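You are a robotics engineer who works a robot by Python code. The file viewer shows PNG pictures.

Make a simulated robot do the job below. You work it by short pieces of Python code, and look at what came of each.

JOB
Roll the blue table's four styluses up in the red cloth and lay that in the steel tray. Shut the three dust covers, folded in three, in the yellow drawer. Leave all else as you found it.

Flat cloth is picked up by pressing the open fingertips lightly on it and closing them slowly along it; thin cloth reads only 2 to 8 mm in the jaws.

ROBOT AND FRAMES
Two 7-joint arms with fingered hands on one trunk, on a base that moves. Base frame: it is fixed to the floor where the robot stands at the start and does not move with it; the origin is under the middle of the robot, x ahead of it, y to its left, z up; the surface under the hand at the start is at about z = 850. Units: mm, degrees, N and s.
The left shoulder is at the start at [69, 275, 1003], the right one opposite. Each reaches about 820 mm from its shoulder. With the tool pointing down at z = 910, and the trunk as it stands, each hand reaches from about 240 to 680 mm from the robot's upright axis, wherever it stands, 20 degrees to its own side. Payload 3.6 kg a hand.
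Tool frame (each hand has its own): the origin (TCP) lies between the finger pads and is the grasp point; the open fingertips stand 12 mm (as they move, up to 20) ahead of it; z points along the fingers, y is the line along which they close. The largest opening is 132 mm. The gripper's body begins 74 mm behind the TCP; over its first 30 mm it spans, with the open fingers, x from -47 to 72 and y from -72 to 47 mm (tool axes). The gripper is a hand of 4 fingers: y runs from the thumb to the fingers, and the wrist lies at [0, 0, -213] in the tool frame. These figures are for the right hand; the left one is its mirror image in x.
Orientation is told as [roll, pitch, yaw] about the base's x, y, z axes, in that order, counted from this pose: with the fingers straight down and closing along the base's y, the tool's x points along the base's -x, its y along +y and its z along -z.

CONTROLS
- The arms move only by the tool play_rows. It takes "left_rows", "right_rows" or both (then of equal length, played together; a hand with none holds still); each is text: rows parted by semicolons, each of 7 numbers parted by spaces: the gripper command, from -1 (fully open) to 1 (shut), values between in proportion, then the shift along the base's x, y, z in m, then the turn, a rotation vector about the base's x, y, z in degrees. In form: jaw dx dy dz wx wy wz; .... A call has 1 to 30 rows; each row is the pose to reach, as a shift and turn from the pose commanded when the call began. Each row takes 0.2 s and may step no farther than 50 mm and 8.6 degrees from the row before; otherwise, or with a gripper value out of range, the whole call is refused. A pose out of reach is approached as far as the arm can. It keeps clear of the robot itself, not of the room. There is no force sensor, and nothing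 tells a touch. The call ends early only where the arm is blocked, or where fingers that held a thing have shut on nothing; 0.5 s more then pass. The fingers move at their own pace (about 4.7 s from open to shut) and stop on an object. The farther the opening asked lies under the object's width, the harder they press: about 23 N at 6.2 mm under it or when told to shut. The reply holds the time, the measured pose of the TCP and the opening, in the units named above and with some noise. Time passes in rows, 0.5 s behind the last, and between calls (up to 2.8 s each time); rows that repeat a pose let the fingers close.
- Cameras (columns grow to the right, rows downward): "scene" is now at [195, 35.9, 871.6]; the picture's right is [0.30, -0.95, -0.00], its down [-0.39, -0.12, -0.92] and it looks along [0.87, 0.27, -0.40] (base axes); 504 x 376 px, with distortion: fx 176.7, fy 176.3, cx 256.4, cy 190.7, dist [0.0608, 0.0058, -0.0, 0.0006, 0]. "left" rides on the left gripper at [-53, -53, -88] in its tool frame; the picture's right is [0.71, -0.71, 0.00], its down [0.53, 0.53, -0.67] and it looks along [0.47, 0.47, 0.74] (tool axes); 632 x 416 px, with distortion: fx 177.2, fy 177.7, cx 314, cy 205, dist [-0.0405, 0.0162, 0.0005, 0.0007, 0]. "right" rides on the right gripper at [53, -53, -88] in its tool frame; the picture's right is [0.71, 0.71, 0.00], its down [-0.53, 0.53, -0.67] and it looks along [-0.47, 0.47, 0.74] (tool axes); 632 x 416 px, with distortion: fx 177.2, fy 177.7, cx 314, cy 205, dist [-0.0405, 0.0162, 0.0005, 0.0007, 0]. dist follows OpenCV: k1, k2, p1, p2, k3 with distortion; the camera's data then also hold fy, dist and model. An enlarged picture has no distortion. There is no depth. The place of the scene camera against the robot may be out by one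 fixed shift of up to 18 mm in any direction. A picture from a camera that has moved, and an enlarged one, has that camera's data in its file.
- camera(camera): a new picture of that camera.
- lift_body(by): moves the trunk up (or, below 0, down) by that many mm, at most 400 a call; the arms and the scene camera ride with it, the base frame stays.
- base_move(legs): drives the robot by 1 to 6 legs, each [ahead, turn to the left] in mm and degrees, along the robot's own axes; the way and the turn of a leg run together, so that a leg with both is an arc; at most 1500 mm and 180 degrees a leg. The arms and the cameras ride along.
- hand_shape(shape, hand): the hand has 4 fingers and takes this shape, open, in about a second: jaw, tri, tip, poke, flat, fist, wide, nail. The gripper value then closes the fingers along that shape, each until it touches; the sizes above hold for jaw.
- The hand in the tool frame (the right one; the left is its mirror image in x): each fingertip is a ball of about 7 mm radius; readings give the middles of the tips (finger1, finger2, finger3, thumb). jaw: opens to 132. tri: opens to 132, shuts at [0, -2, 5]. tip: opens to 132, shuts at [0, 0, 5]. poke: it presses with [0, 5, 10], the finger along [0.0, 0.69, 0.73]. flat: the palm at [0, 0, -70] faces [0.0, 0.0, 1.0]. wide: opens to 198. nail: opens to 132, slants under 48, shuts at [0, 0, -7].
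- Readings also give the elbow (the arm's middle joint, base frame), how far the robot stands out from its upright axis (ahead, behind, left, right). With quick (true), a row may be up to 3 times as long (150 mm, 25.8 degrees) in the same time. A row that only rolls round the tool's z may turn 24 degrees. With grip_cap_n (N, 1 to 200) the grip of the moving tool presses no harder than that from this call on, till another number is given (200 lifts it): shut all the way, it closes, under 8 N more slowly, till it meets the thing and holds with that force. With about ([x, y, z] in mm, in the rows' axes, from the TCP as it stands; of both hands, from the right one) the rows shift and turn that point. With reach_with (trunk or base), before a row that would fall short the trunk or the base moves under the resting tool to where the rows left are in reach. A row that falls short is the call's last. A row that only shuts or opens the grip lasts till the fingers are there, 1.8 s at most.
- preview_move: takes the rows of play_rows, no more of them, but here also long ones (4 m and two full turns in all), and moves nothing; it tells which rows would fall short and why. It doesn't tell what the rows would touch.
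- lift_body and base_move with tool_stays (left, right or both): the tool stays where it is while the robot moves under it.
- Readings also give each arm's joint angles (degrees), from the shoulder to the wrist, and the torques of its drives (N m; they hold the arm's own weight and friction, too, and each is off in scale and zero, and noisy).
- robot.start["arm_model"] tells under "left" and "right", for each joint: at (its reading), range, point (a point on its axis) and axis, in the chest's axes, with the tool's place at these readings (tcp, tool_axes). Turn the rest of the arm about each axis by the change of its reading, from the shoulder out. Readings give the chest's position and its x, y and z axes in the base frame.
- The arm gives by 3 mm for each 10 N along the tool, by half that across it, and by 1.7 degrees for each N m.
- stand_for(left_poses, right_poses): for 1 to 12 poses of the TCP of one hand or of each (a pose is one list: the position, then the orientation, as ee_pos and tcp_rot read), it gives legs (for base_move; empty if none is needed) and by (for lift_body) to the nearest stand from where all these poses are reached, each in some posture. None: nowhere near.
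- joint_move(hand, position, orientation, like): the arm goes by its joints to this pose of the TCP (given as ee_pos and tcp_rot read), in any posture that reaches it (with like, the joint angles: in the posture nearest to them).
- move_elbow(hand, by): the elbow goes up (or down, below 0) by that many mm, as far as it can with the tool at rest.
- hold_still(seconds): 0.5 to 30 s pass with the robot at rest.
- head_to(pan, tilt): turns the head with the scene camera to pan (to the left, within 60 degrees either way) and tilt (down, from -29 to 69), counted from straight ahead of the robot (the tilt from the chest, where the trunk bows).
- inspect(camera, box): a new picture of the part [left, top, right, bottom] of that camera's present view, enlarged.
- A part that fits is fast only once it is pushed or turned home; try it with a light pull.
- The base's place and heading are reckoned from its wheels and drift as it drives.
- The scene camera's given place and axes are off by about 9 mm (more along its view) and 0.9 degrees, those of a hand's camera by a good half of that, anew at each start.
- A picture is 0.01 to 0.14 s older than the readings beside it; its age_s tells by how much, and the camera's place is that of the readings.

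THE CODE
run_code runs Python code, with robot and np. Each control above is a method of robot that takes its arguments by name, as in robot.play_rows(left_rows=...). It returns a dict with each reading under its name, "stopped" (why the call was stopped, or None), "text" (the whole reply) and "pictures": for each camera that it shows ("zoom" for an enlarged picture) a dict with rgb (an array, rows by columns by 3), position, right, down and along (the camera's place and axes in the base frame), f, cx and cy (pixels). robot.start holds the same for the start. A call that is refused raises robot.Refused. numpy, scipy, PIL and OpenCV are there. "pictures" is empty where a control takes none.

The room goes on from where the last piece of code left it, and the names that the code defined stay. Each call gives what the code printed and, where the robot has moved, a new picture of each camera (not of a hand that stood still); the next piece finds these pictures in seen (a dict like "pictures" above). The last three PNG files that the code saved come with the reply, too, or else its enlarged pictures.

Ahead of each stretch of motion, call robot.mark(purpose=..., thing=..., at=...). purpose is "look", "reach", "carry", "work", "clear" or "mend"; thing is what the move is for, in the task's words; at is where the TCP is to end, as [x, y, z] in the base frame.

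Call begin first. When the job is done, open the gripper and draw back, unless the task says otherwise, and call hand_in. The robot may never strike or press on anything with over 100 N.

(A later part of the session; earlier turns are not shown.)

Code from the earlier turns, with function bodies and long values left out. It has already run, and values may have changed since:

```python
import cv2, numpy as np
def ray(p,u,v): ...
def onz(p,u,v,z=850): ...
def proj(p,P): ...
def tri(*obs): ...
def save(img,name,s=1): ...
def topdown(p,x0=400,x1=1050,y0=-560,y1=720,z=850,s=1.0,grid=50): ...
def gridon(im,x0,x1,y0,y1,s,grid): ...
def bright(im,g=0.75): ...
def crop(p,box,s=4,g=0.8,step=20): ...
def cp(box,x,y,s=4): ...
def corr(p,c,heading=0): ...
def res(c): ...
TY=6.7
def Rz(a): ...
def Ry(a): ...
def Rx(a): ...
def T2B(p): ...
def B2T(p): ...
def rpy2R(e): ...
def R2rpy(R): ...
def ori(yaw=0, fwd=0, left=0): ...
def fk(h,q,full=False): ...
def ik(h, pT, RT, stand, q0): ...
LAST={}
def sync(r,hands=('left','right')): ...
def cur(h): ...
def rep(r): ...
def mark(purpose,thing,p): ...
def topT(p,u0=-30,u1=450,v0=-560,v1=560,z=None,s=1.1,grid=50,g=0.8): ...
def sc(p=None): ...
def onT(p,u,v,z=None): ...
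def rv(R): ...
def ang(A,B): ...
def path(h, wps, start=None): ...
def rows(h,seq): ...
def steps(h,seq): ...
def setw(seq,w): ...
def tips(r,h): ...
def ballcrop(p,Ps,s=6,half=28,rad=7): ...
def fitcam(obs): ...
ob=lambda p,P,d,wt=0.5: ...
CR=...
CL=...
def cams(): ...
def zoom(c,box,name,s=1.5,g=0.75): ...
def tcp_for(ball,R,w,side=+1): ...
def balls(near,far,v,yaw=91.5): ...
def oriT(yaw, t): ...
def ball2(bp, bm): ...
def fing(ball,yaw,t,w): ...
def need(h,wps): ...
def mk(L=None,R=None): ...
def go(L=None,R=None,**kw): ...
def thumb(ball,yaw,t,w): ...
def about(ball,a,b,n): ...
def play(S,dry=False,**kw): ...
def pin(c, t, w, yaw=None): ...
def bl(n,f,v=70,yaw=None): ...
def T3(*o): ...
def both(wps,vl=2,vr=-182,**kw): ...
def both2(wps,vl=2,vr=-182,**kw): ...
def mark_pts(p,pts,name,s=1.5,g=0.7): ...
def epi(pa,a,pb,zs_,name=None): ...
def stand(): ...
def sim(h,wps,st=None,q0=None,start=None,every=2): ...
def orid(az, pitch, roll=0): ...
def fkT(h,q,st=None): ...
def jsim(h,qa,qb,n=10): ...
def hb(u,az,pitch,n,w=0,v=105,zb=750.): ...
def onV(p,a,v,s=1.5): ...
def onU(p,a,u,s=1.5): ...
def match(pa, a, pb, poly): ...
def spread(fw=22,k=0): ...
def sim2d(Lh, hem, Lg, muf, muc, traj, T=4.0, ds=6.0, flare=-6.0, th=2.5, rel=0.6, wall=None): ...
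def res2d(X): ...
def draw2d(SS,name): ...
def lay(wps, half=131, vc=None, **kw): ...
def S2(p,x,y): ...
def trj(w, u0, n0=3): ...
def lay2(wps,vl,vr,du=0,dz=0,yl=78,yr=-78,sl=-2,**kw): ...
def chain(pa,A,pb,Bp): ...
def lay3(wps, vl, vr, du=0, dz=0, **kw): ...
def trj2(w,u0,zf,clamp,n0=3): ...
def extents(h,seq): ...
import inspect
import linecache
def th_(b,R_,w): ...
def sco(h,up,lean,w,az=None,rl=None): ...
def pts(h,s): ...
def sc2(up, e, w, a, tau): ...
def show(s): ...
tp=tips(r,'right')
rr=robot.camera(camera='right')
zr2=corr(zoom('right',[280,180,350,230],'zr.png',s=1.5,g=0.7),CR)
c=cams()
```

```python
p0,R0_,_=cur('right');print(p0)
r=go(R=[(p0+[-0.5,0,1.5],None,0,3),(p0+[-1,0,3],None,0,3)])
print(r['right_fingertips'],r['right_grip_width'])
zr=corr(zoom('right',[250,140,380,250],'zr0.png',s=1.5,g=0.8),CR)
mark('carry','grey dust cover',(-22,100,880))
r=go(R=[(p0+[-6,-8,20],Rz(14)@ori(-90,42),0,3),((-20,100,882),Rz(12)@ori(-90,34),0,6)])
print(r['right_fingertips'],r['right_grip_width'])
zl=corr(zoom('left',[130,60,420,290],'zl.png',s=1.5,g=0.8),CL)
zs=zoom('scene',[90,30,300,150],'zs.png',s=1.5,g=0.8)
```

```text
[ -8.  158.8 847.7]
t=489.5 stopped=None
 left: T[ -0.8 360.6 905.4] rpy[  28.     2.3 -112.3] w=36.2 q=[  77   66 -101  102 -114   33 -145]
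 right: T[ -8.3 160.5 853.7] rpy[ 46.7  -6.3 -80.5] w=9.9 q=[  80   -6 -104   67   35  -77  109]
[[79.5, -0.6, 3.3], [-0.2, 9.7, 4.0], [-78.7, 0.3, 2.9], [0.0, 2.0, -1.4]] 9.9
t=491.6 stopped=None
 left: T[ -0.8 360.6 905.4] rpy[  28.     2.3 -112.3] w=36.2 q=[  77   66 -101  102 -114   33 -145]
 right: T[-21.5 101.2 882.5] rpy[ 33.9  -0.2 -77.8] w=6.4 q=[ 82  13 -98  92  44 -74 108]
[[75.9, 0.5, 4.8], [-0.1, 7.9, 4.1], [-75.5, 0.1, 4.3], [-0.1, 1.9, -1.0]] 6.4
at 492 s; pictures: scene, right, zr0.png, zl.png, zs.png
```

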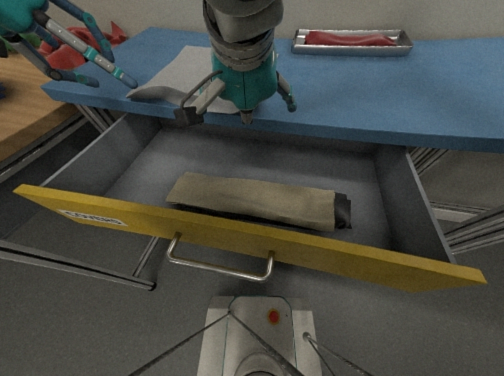

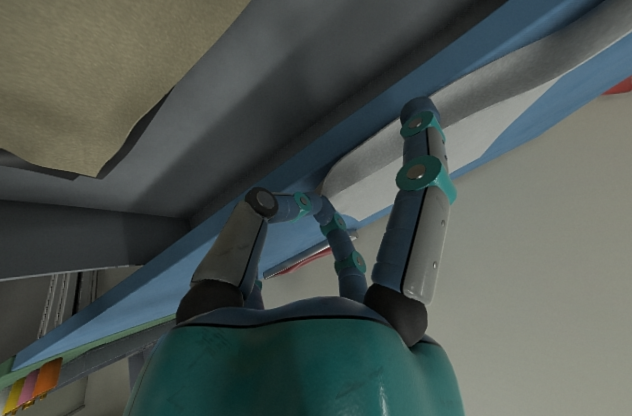

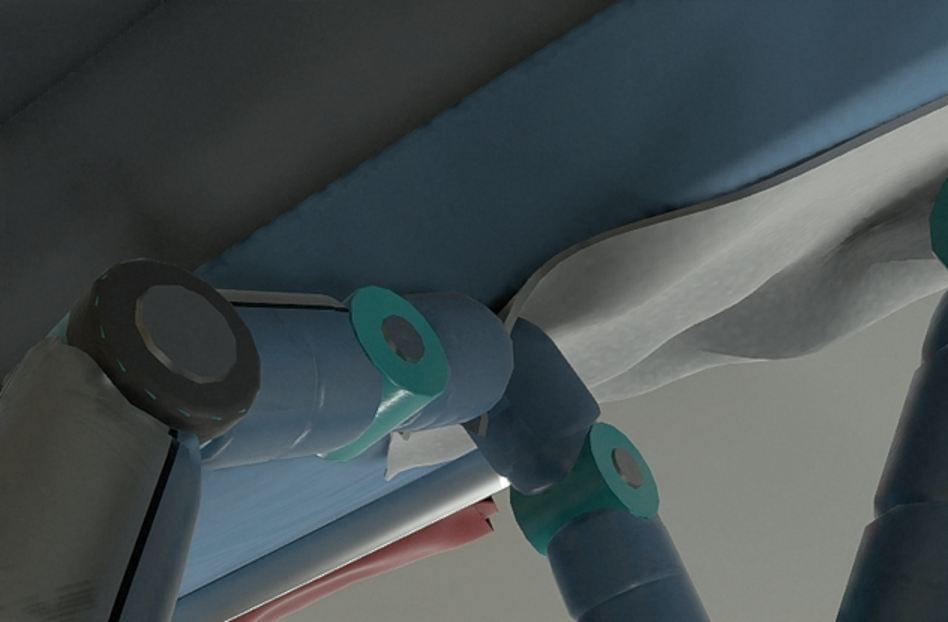

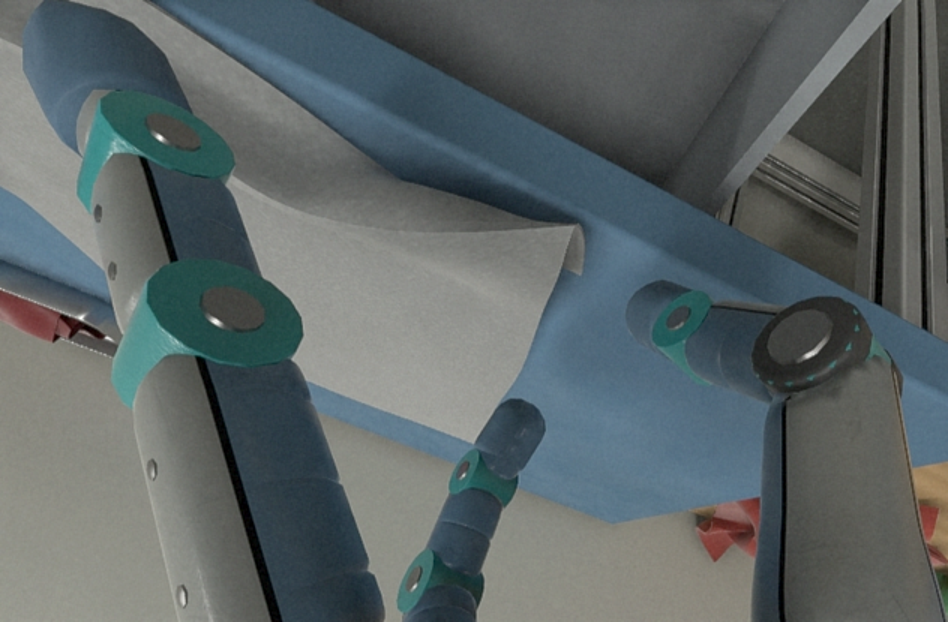

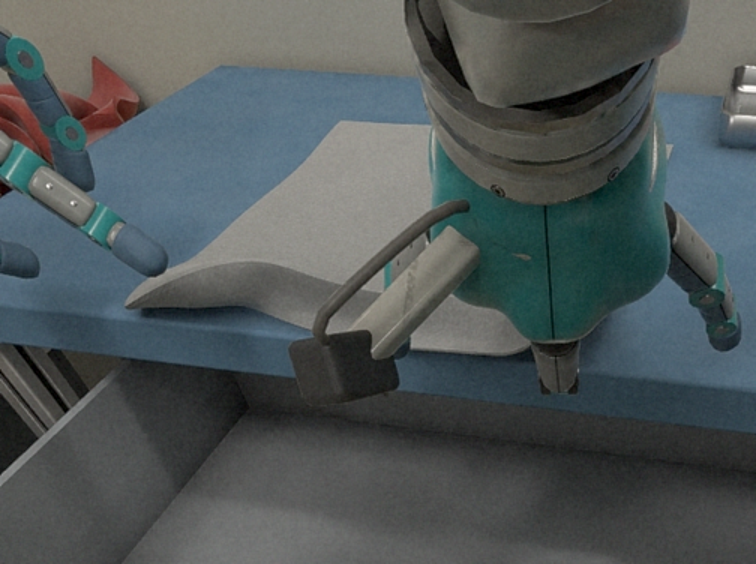

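```python
zl=corr(zoom('left',[235,105,335,175],'zl.png',s=1.5,g=0.8),CL)
zD=zoom('scene',[112,75,182,120],'zD.png',s=1.5,g=0.8)
zr=corr(zoom('right',[480,0,632,110],'zr.png',s=1.5,g=0.8),CR)
```

```text
at 492 s; pictures: zl.png, zD.png, zr.png
```

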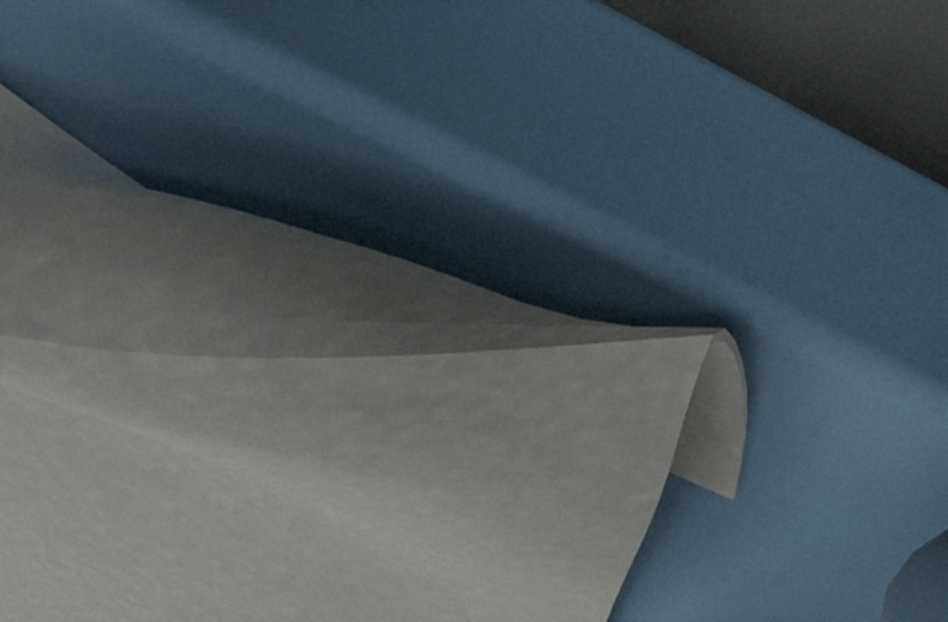

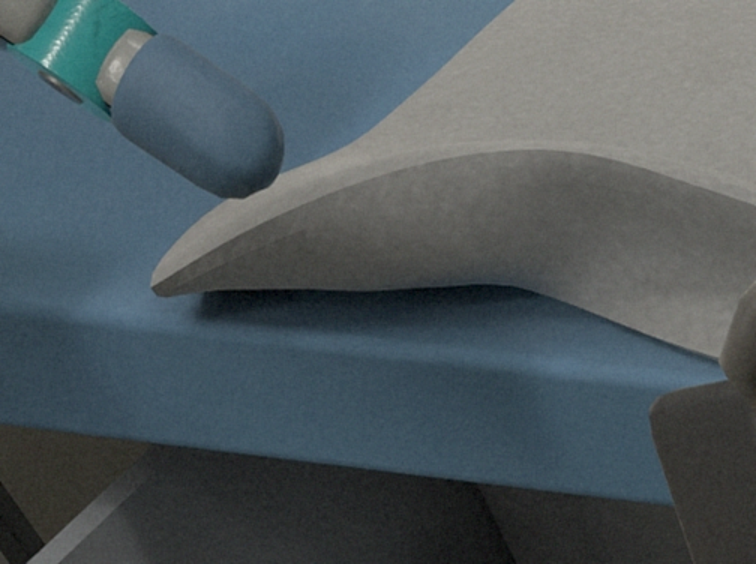

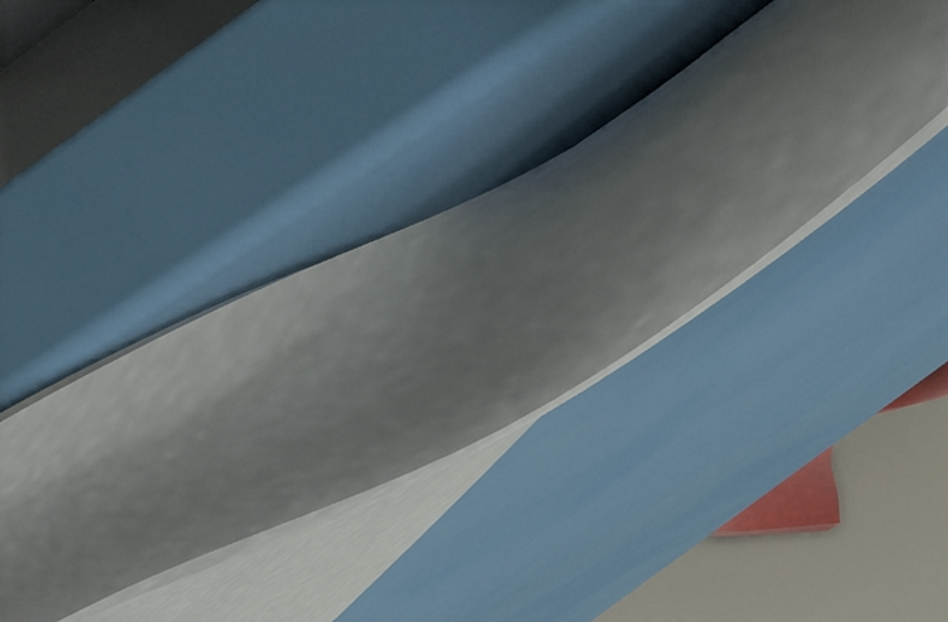

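```python
mark('work','grey dust cover',(-56,106,950))
r=go(R=[((-56,106,950),Rz(12)@ori(-90,28),0,8)])
print(r['right_fingertips'],r['right_grip_width'])
zl=corr(zoom('left',[130,60,420,290],'zl.png',s=1.5,g=0.8),CL)
zs=zoom('scene',[90,30,300,150],'zs.png',s=1.5,g=0.8)
```

```text
t=493.6 stopped=None
 left: T[ -0.8 360.7 905.4] rpy[  28.     2.3 -112.3] w=36.2 q=[  77   66 -101  102 -114   33 -145]
 right: T[-57.6 107.3 951. ] rpy[ 27.7   0.2 -78.1] w=5.4 q=[ 88  15 -90  99  56 -80 106]
[[75.9, 0.5, 4.8], [-0.1, 8.6, 4.1], [-75.5, 0.1, 4.3], [-0.4, 3.3, -0.1]] 5.4
at 494 s; pictures: scene, right, zl.png, zs.png
```

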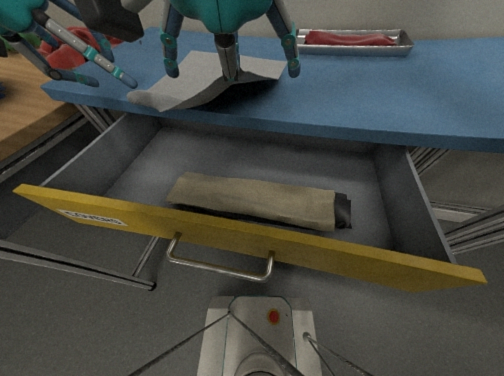

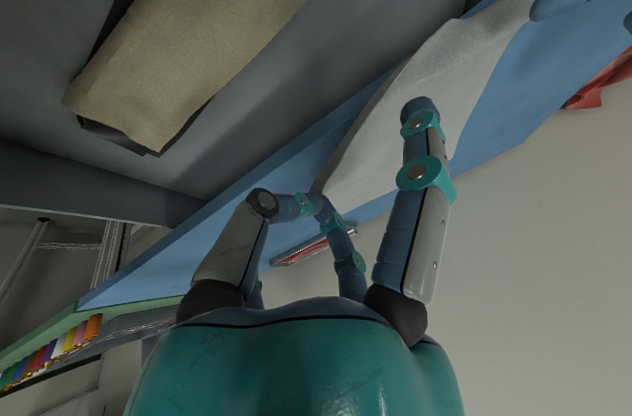

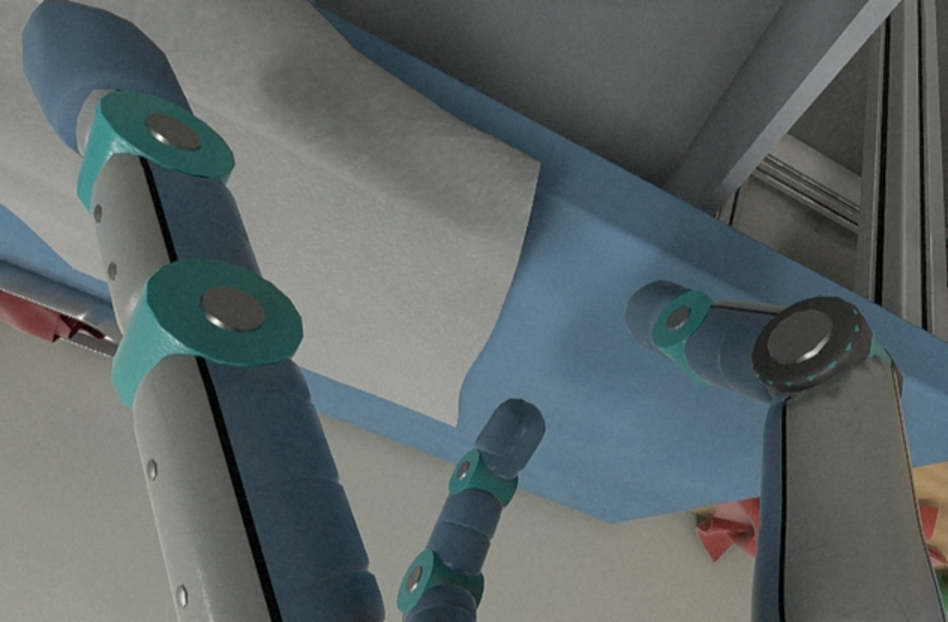

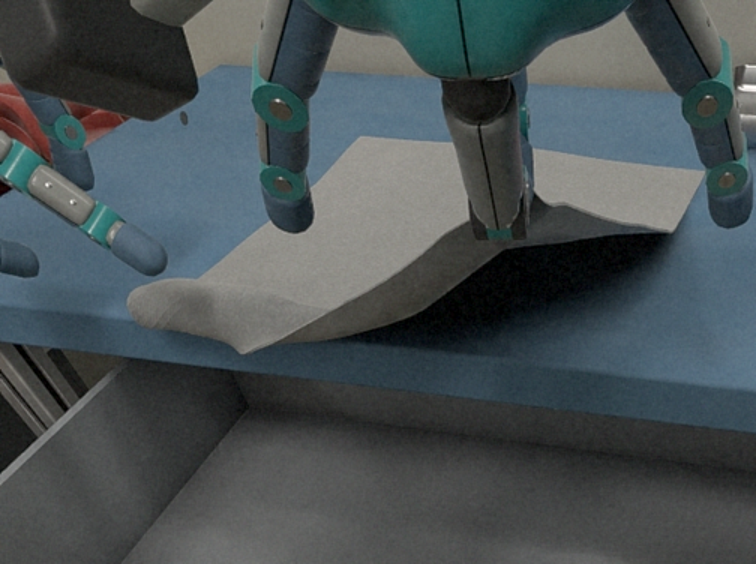

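```python
zl=corr(zoom('left',[225,85,335,175],'zl.png',s=1.5,g=0.8),CL)
zD=zoom('scene',[112,78,182,123],'zD.png',s=1.5,g=0.8)
zr=corr(zoom('right',[390,0,560,110],'zr.png',s=1.5,g=0.8),CR)
```

```text
at 494 s; pictures: zl.png, zD.png, zr.png
```

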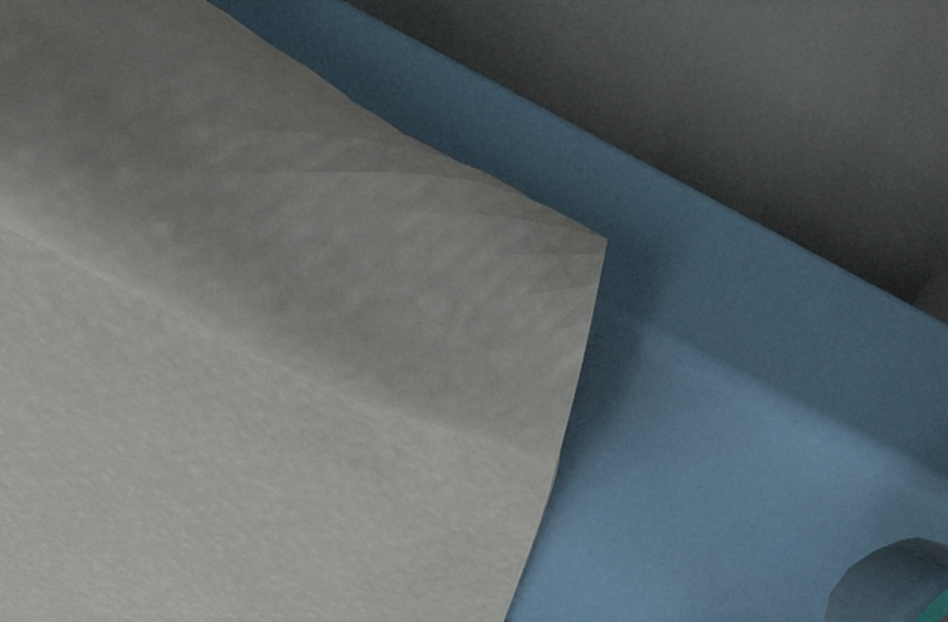

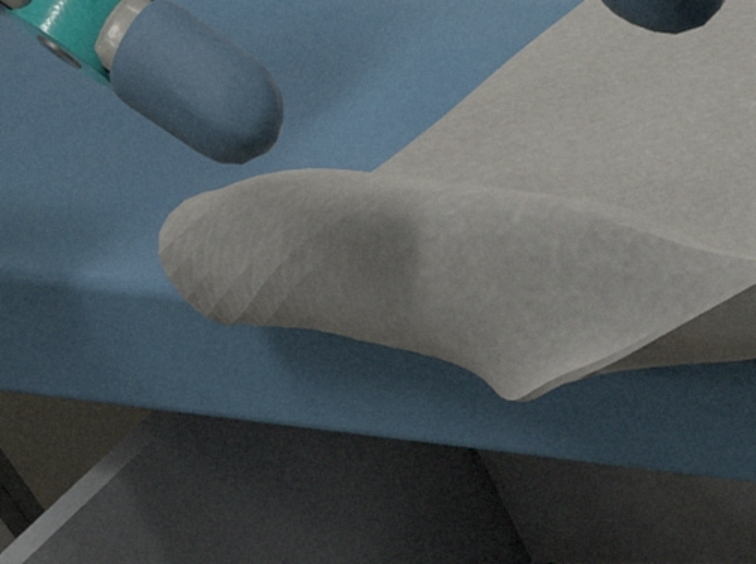

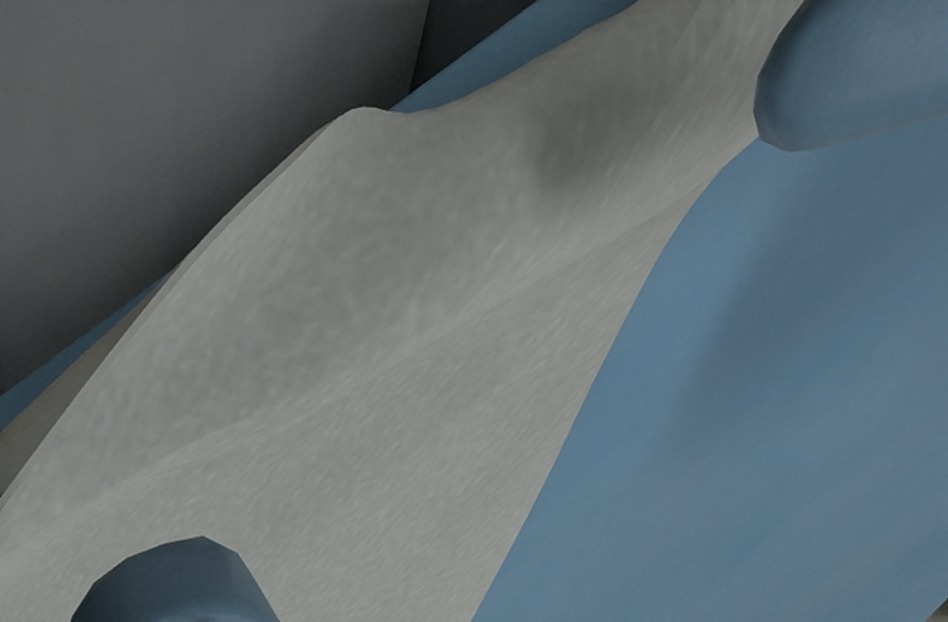

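```python
zr3=corr(zoom('right',[280,165,360,230],'zr3.png',s=1.5,g=0.7),CR)
```

```text
at 494 s; pictures: zr3.png
```

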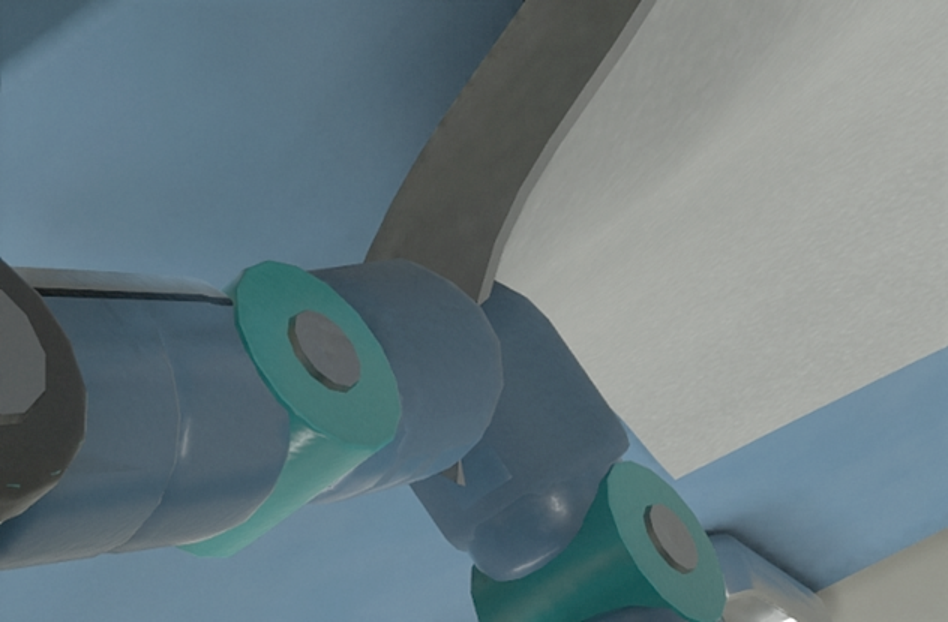

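```python
RL=Rz(15)@Rx(-62)@ori(-90,0)
print(np.round(RL,2))
Lw=[((-35,385,935),Rz(-10)@Rx(-18)@ori(-90,20),36,6),((-70,365,985),Rz(8)@Rx(-45)@ori(-90,6),36,6),((-85,330,1000),RL,36,5)]
Rw=[((-62,104,1055),Rz(11)@ori(-90,27),0,6),((-66,98,1170),Rz(9)@ori(-90,26),0,6),((-70,90,1238),Rz(8)@ori(-90,26),0,5)]
sim('left',Lw+[((-60,190,985),RL,30,6)],every=4);sim('right',Rw,every=4)
S=mk(Lw,Rw)
print([round(float(np.min(np.linalg.norm(pts('left',a)[:,None]-pts('right',b)[None],axis=2)))) for a,b in zip(S['left'],S['right'])])
print([round(float(pts('left',a)[:,2].min())) for a in S['left']])
print(play(S,dry=True))
```

```text
[[-0.1  1.   0.2]
 [ 0.5  0.3 -0.8]
 [-0.9 -0.  -0.5]]
[-22. 380. 923.] [  76   71  -98  100  -86   34 -162] 0.0 0.0
[-48. 382. 952.] [  58   75  -72   97  -69   49 -169] 0.0 0.0
[-70. 365. 985.] [  48   76  -59   96  -52   55 -169] 0.0 0.0
[-84. 340. 999.] [  29   69  -36   96  -48   61 -169] 0.0 0.0
[-73. 257. 993.] [  33   63  -42  103  -56   50 -159] 0.0 0.0
[ -60.  105. 1015.] [ 93  18 -84 103  64 -85 105] 0.0 0.0
[ -63.  103. 1094.] [100  22 -76 103  73 -90 102] 0.0 0.0
[ -66.   98. 1170.] [106  24 -70 101  82 -95  99] 0.0 0.0
[ -70.   91. 1231.] [ 111   26  -65   97   88 -100   96] 0.0 0.0
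[102, 108, 115, 124, 132, 139, 143, 147, 150, 154, 159, 165, 171, 177, 183, 189, 192]
[916, 916, 915, 914, 913, 913, 914, 915, 918, 920, 922, 923, 922, 921, 920, 920, 919]
preview: every row is in reach
True
at 494 s; pictures: scene
```

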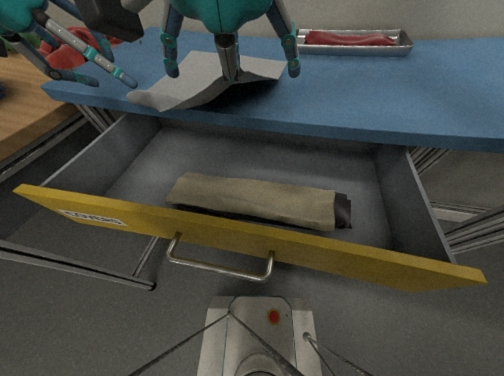

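```python
Lw=[((-30,372,928),Rz(-8)@Rx(-10)@ori(-90,22),36,6),((-60,360,965),Rz(6)@Rx(-28)@ori(-88,16),36,6),((-80,335,990),Rz(16)@Rx(-42)@ori(-86,10),36,5)]
sim('left',Lw,every=4)
mark('carry','grey dust cover',Rw[-1][0])
r=go(L=Lw,R=Rw)
print(r['right_grip_width'])
r=robot.head_to(pan=10,tilt=22);LAST.update(r)
ps=sc();save(bright(ps['rgb'],0.8),'s.png',2)
c=cams();save(bright(c['left']['rgb'],0.8),'l.png',1.5)
```

```text
[-19. 370. 919.] [  78   69 -101  103 -102   35 -145] 0.0 0.0
[-40. 370. 939.] [  77   74  -98  105  -87   35 -146] 0.0 0.0
[-60. 360. 965.] [  74   79  -94  108  -72   34 -146] 0.0 0.0
[-78. 338. 987.] [  69   83  -88  112  -57   30 -149] 0.0 0.0
t=497.5 stopped=None
 left: T[-81.5 334.8 990.6] rpy[  6.3 -42.4 -68.7] w=36.8 q=[  69   85  -87  114  -56   30 -149]
 right: T[ -71.1   90.8 1238.8] rpy[ 25.9   0.1 -81.8] w=5.4 q=[ 112   26  -64   96   88 -101   95]
5.4
at 500 s; pictures: scene, right, left, s.png, l.png
```

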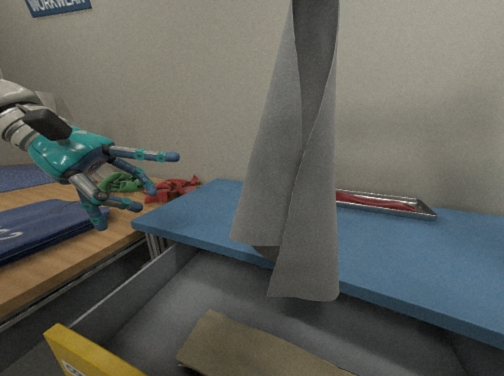

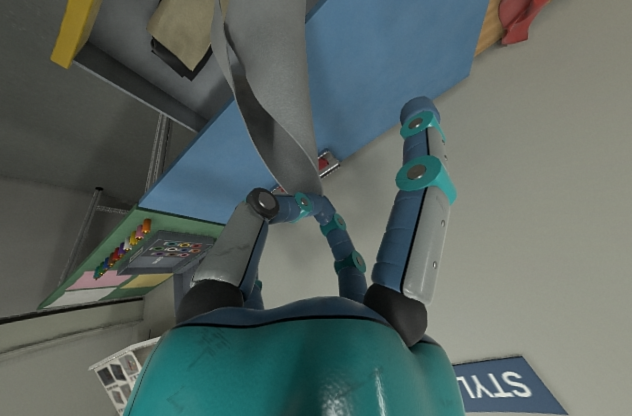

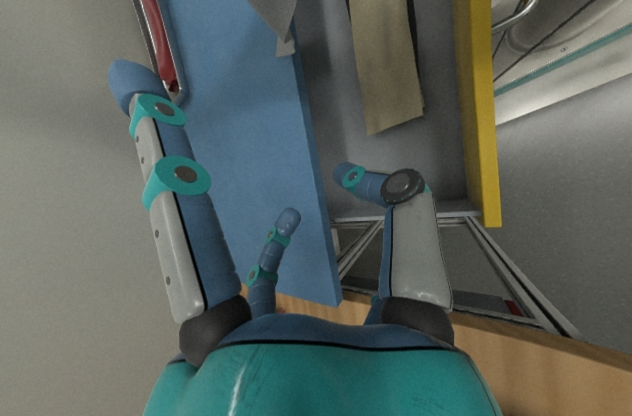

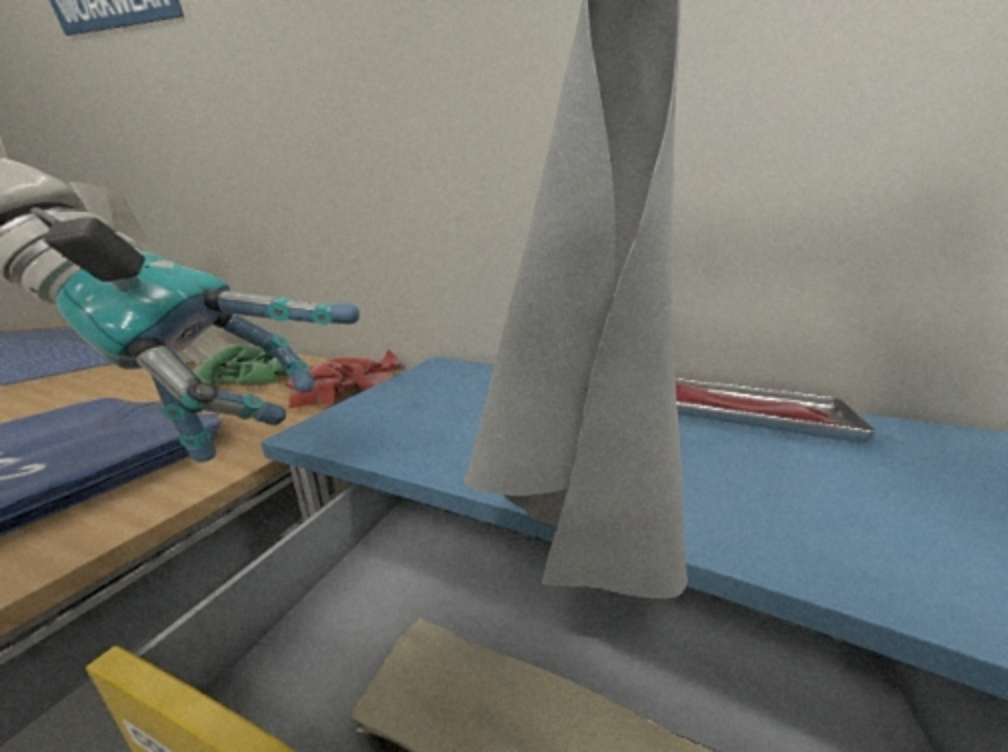

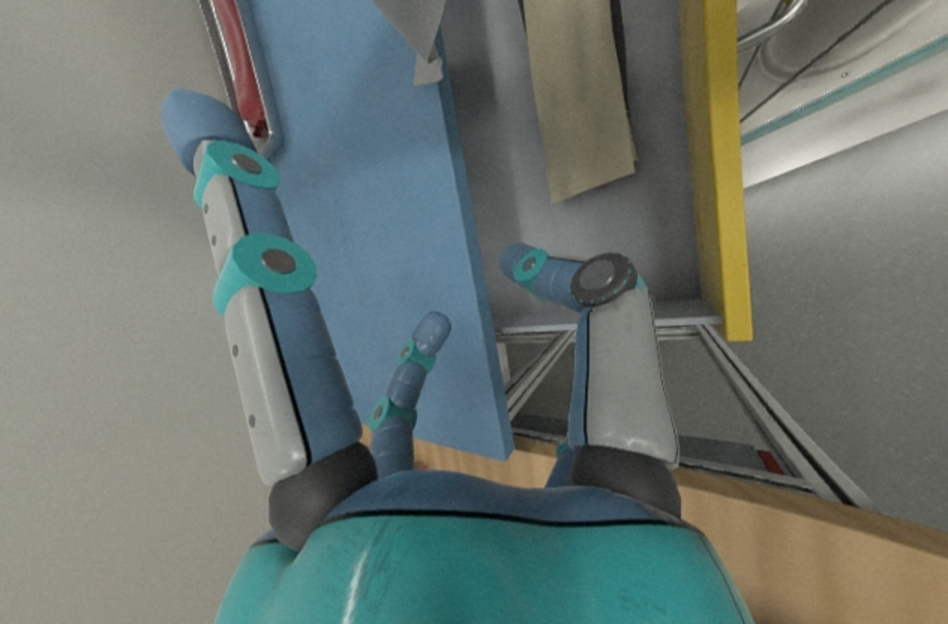

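```python
zs=zoom('scene',[215,195,355,310],'zs.png',s=1.5,g=0.8)
zr=corr(zoom('right',[170,0,350,130],'zr.png',s=1.5,g=0.8),CR)
zl=corr(zoom('left',[230,0,330,70],'zl.png',s=1.5,g=0.8),CL)
```

```text
at 503 s; pictures: zs.png, zr.png, zl.png
```

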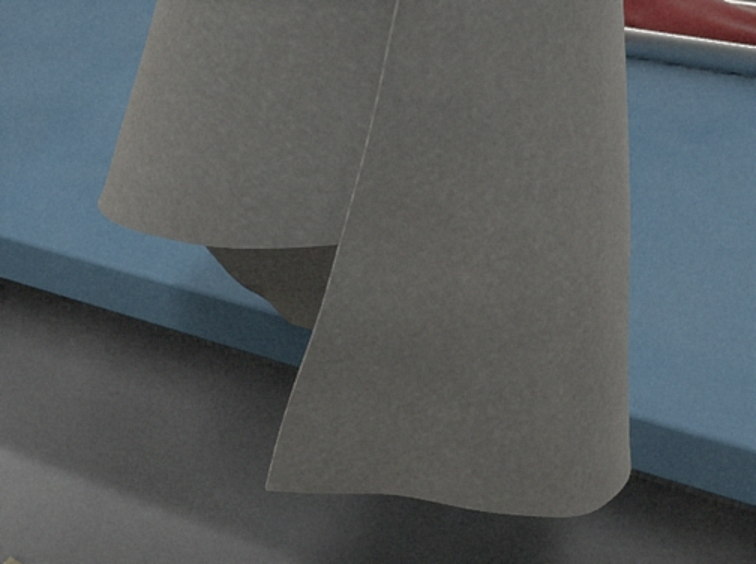

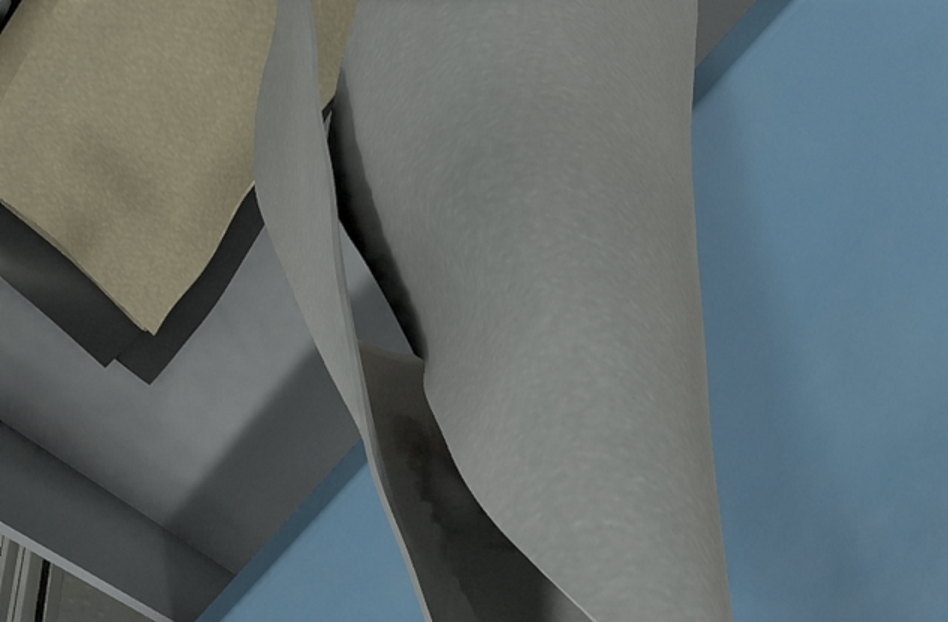

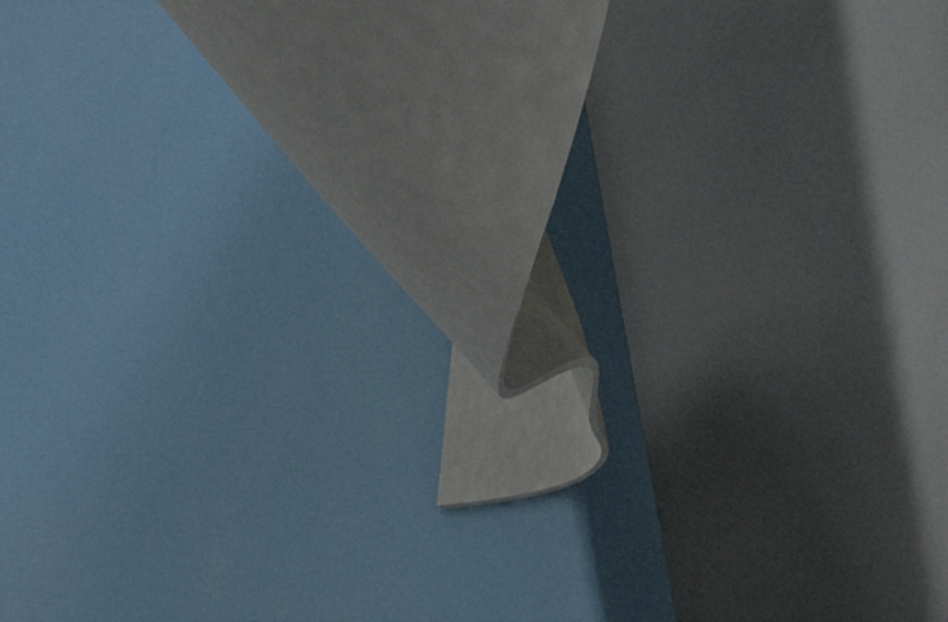

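```python
ps=sc();c=cams();pr=c['right']
save(bright(pr['rgb'][:230,150:400],0.7),'r.png',4)
zs1=zoom('scene',[240,0,400,190],'zs1.png',s=1.5,g=0.8)
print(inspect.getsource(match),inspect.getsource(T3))
pin_=B2T(tips(r,'right')[1]) if 'right_fingertips' in r else None
print(pin_)
def ray(p,x,y,s=1.5):
    a=B2T(p['position']);b=onT(p,x/s,y/s,a[2]-100) if True else None
    d=b-a;return a,d/np.linalg.norm(d)
def onS(p,x,y,cen,rad,s=1.5):
    a,d=ray(p,x,y,s);o=a-cen;b=o@d;q=b*b-(o@o-rad*rad)
    return [np.round(a+d*t) for t in(-b-np.sqrt(max(q,0)),-b+np.sqrt(max(q,0)))]
cen=np.array([-69,91,1236.])
print('B',onS(zs,268,490,cen,333))
print('D?',onS(zr,330,110,cen,260))
```

```text
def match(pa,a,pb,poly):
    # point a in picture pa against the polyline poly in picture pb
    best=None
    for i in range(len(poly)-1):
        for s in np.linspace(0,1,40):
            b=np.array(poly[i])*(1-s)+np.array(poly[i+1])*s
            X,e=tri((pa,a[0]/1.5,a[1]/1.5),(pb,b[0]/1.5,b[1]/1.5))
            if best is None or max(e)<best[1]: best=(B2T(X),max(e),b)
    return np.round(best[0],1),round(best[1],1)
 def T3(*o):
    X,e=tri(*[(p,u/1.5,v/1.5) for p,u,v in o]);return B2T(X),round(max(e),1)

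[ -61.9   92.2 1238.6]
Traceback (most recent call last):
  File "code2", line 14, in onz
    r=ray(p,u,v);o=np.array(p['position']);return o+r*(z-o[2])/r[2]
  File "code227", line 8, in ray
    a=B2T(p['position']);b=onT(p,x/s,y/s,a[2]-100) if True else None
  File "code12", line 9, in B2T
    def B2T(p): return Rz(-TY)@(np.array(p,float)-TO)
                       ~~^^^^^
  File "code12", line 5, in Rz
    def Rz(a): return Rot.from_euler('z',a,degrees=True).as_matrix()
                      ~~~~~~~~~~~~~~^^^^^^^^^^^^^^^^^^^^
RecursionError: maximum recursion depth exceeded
at 504 s; pictures: r.png, zs1.png
```

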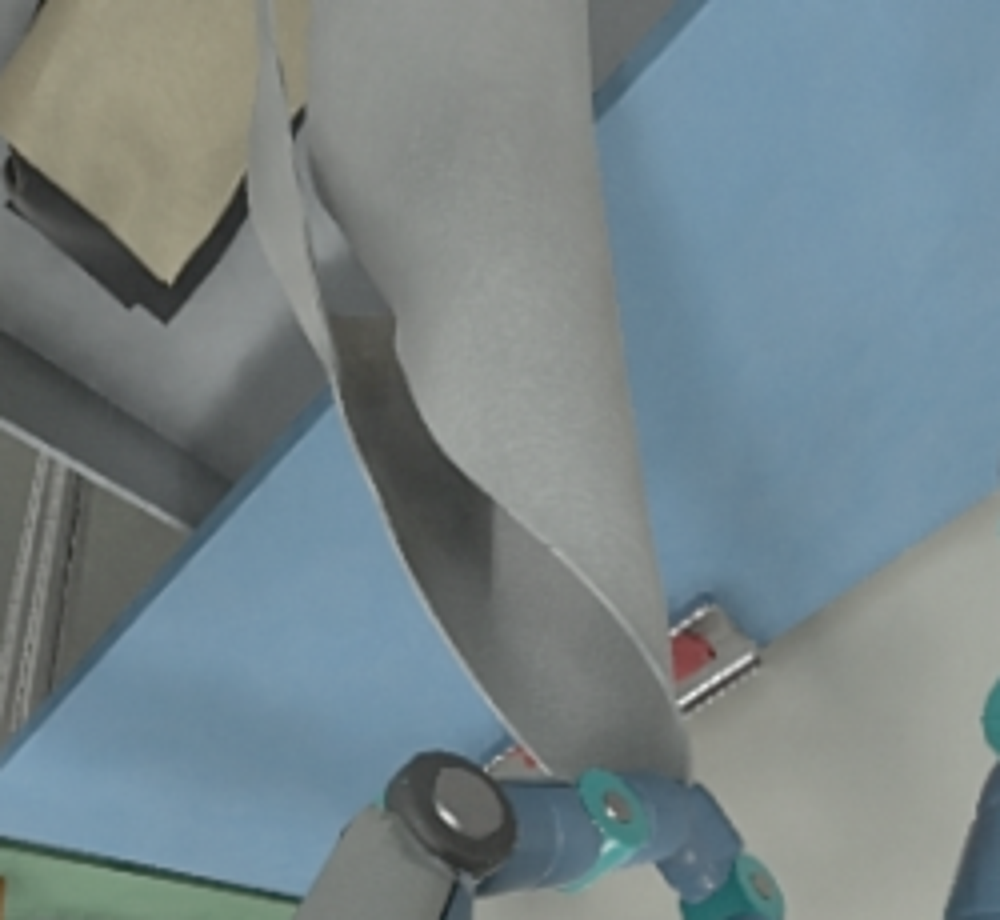

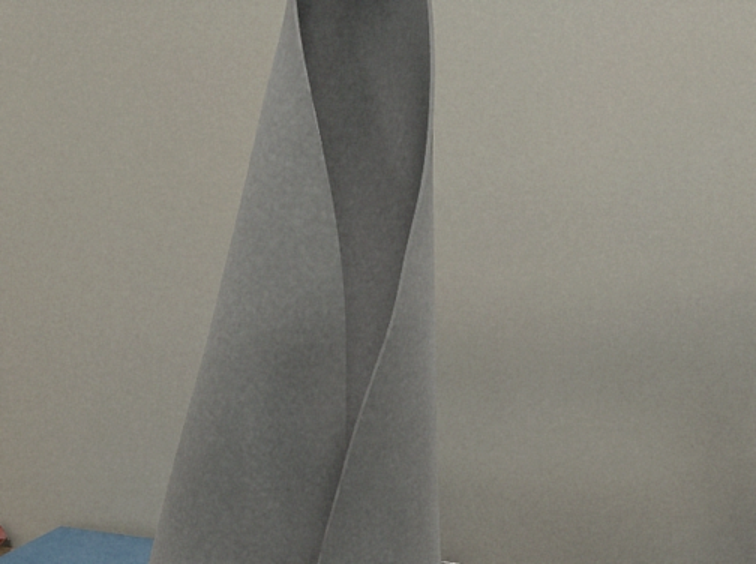

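```python
import ast
def restore(name):
    last=None
    for k in sorted([k for k in linecache.cache if k.startswith('code')],key=lambda k:int(k[4:]))[:-3]:
        src=''.join(linecache.cache[k][2])
        try: t=ast.parse(src)
        except: continue
        for n in t.body:
            if isinstance(n,ast.FunctionDef) and n.name==name: last=ast.get_source_segment(src,n)
    print(last);exec(last,globals())
restore('ray')
def rayT(p,x,y,s=1.5): return B2T(p['position']),Rz(-TY)@(lambda d:d/np.linalg.norm(d))(ray(p,x/s,y/s))
def onS(p,x,y,cen,rad,s=1.5):
    a,d=rayT(p,x,y,s);o=a-cen;b=o@d;q=b*b-(o@o-rad*rad)
    return [np.round(a+d*t) for t in(-b-np.sqrt(max(q,0)),-b+np.sqrt(max(q,0)))]
cen=np.array([-67,91,1236.])
print('B',onS(zs,268,490,cen,333))
print('D?',onS(zr,330,110,cen,260))
f4=lambda x,y:((x/4+150)*1.5,y/4*1.5)
eAD=[f4(*a) for a in[(690,740),(630,630),(550,545),(470,480),(415,410),(396,345),(392,310),(345,240),(310,175),(300,135)]]
eAB=[f4(*a) for a in[(548,770),(470,680),(410,570),(365,460),(335,370),(312,260),(295,150),(280,60),(270,0)]]
for a in[(300,30),(318,120),(335,210),(344,290),(346,370),(347,440)]: print('AD',a,match(zs1,a,pr,eAD))
for a in[(428,100),(418,200),(395,310),(365,400),(340,490),(320,560)]: print('AB',a,match(zs1,a,pr,eAB))
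for a in[(397,5),(370,130),(340,240)]: print('AB',a,match(zs,a,pr,eAB))
```

```text
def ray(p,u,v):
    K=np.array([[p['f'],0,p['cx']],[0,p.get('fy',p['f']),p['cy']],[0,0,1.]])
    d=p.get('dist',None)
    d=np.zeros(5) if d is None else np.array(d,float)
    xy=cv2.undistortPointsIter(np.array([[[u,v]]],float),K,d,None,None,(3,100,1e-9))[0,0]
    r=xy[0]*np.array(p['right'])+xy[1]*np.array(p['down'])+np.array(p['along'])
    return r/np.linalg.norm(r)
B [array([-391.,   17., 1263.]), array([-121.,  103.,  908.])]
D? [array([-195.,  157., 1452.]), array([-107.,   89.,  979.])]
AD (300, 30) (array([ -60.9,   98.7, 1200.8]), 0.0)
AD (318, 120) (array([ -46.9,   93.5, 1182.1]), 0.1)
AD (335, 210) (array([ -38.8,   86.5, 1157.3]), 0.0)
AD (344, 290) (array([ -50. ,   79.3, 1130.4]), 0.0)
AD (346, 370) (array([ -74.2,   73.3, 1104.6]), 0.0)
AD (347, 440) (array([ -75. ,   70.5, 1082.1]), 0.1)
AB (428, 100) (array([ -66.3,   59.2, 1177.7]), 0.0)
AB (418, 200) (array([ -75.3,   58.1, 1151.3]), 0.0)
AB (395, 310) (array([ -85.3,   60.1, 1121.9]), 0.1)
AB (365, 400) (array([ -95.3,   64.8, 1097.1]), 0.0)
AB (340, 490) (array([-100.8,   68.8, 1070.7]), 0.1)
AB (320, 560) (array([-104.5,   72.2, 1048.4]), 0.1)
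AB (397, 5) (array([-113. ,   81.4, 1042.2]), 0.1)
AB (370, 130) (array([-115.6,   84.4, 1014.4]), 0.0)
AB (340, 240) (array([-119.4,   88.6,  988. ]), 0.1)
at 504 s; pictures: none, as the robot has not moved
```

```python
print('B',T3((zs,268,490),(pr,*f4(268,0))) , [match(zs,a,pr,eAB) for a in[(310,340),(285,420)]])
for az,pt in((-60,10),(-70,10),(-70,25),(-80,15)):
  for ro in(90,75,105):
    R_=orid(az,pt,ro);x=R_[:,0];x=x if x[2]>0 else -x
    q=sim('left',[((-140,200,950),orid(az,pt+15,ro),34,6),((-121,96,920),R_,30,5)],every=100)
    print(az,pt,ro,'thumb',np.round(-R_[:,1],2),'upper idle',np.round(96*x-9*R_[:,2]),np.round(q))
for lean in(0,25,45):
  for fwd in(-10,10):
    out=[]
    for p_ in((-40,-75,1150),(-140,-75,1000),(-60,-75,915),(-150,-75,845),(-85,-75,780)):
        q=np.array(LAST['right_joint angles']);best=None
        for yaw in range(-80,-250,-10):
            R_=Rx(lean)@ori(yaw,fwd)
            q,e,a=ik('right',p_,R_,stand(),q)
            if e>2 or a>2 or q[6]>165: break
            best=yaw
        out.append(best)
    print(lean,fwd,out)
```

```text
B (array([-122. ,   94.1,  916. ]), 8.5) [(array([-123.1,   93.1,  962. ]), 0.2), (array([-122.1,   94.1,  937.7]), 4.7)]
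-60 10 90 thumb [-0.9 -0.5 -0. ] upper idle [ 4. -7. 96.] [  23.   46.  -63.  113.  -63.    4. -166.]
-60 10 75 thumb [-0.8 -0.5  0.2] upper idle [25.  6. 93.] [  24.   47.  -64.  113.  -56.    3. -158.]
-60 10 105 thumb [-0.9 -0.4 -0.2] upper idle [-18. -19.  93.] [  20.   45.  -58.  113.  -78.    8. -169.]
-70 10 90 thumb [-0.9 -0.3 -0. ] upper idle [ 3. -7. 96.] [  19.   41.  -51.  107.  -64.   26. -169.]
-70 10 75 thumb [-0.9 -0.4  0.2] upper idle [26.  2. 93.] [  27.   46.  -62.  108.  -44.   18. -169.]
-70 10 105 thumb [-0.9 -0.3 -0.2] upper idle [-21. -15.  93.] [   7.   26.  -31.  109.  -90.   46. -169.]
-70 25 90 thumb [-0.9 -0.3 -0. ] upper idle [ 11. -30.  91.] [  52.   53.  -86.  115. -110.    5. -103.]
-70 25 75 thumb [-0.9 -0.4  0.2] upper idle [ 34. -21.  88.] [  65.   52. -102.  115.  -77.   -8. -115.]
-70 25 105 thumb [-0.9 -0.2 -0.2] upper idle [-13. -38.  88.] [  51.   53.  -85.  115. -108.    5. -120.]
-80 15 90 thumb [-1.  -0.2 -0. ] upper idle [  3. -16.  95.] [  28.   43.  -55.  103.  -60.   35. -169.]
-80 15 75 thumb [-0.9 -0.2  0.2] upper idle [ 27. -11.  92.] [  38.   48.  -69.  104.  -39.   26. -169.]
-80 15 105 thumb [-1.  -0.1 -0.2] upper idle [-22. -19.  92.] [  12.   24.  -28.  105.  -90.   61. -169.]
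0 -10 [-170, -150, -170, -160, -170]
0 10 [-160, -130, -150, -140, -160]
25 -10 [-180, -160, -180, -170, -190]
25 10 [-160, None, -160, -160, -180]
45 -10 [-190, -180, -210, -200, -220]
45 10 [-170, None, -180, -190, -200]
at 504 s; pictures: none, as the robot has not moved
```

```python
Bq=onU(zs,(268,490),-123);print(Bq)
cq=Bq+[0,-12,13]
Rq=orid(-60,16,106);pq=cq-Rq[:,2]*5
Lw=[((-125,235,962),orid(-56,32,98),36,6),(pq-Rq[:,2]*48,Rq,36,6)]
sim('left',Lw+[(pq,Rq,30,4)],every=2)
print(pts('left',(pq,Rq,30)).round())
ok=go(L=Lw+[(pq,Rq,30,4)],dry=True)
if ok:
    mark('reach','grey dust cover, second corner',pq)
    r=go(L=Lw)
    zl=corr(zoom('left',[210,90,420,290],'zl.png',s=1.5,g=0.8),CL)
    zs=zoom('scene',[200,220,340,335],'zs.png',s=1.5,g=0.8)
```

```text
[-123.   102.4  910.4]
[-93. 309. 983.] [  66   84  -89  118  -58   22 -147] 0.0 0.0
[-110.  272.  972.] [  65   82  -94  124  -63   10 -144] 0.0 0.0
[-125.  235.  962.] [  70   78 -105  127  -64   -5 -145] 0.0 0.0
[-136.  200.  954.] [  63   73 -103  128  -70  -12 -147] 0.0 0.0
[-145.  164.  946.] [  57   67 -101  126  -80  -18 -146] 0.0 0.0
[-148.  134.  938.] [  55   61 -101  124  -78  -21 -151] 0.0 0.0
[-138.  110.  930.] [  57   56 -102  121  -71  -23 -157] 0.0 0.0
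[-125.   95.  925.] [  58   52 -102  119  -68  -24 -158] 0.0 0.0
[[-120.  137.  839.]
 [-140.   67. 1016.]
 [-141.  164.  869.]
 [-157.  109. 1008.]
 [-219.  126.  984.]
 [-173.  178.  952.]
 [-228.  272.  983.]]
preview: every row is in reach
t=507.1 stopped=None
 left: T[-149.2  134.   938.8] rpy[  43.1  -67.5 -105.4] w=37.1 q=[  62   61 -109  125  -77  -26 -150]
 right: T[ -71.3   90.8 1238.6] rpy[ 25.9   0.1 -81.8] w=5.4 q=[ 112   26  -64   96   88 -101   95]
at 507 s; pictures: scene, left, zl.png, zs.png
```

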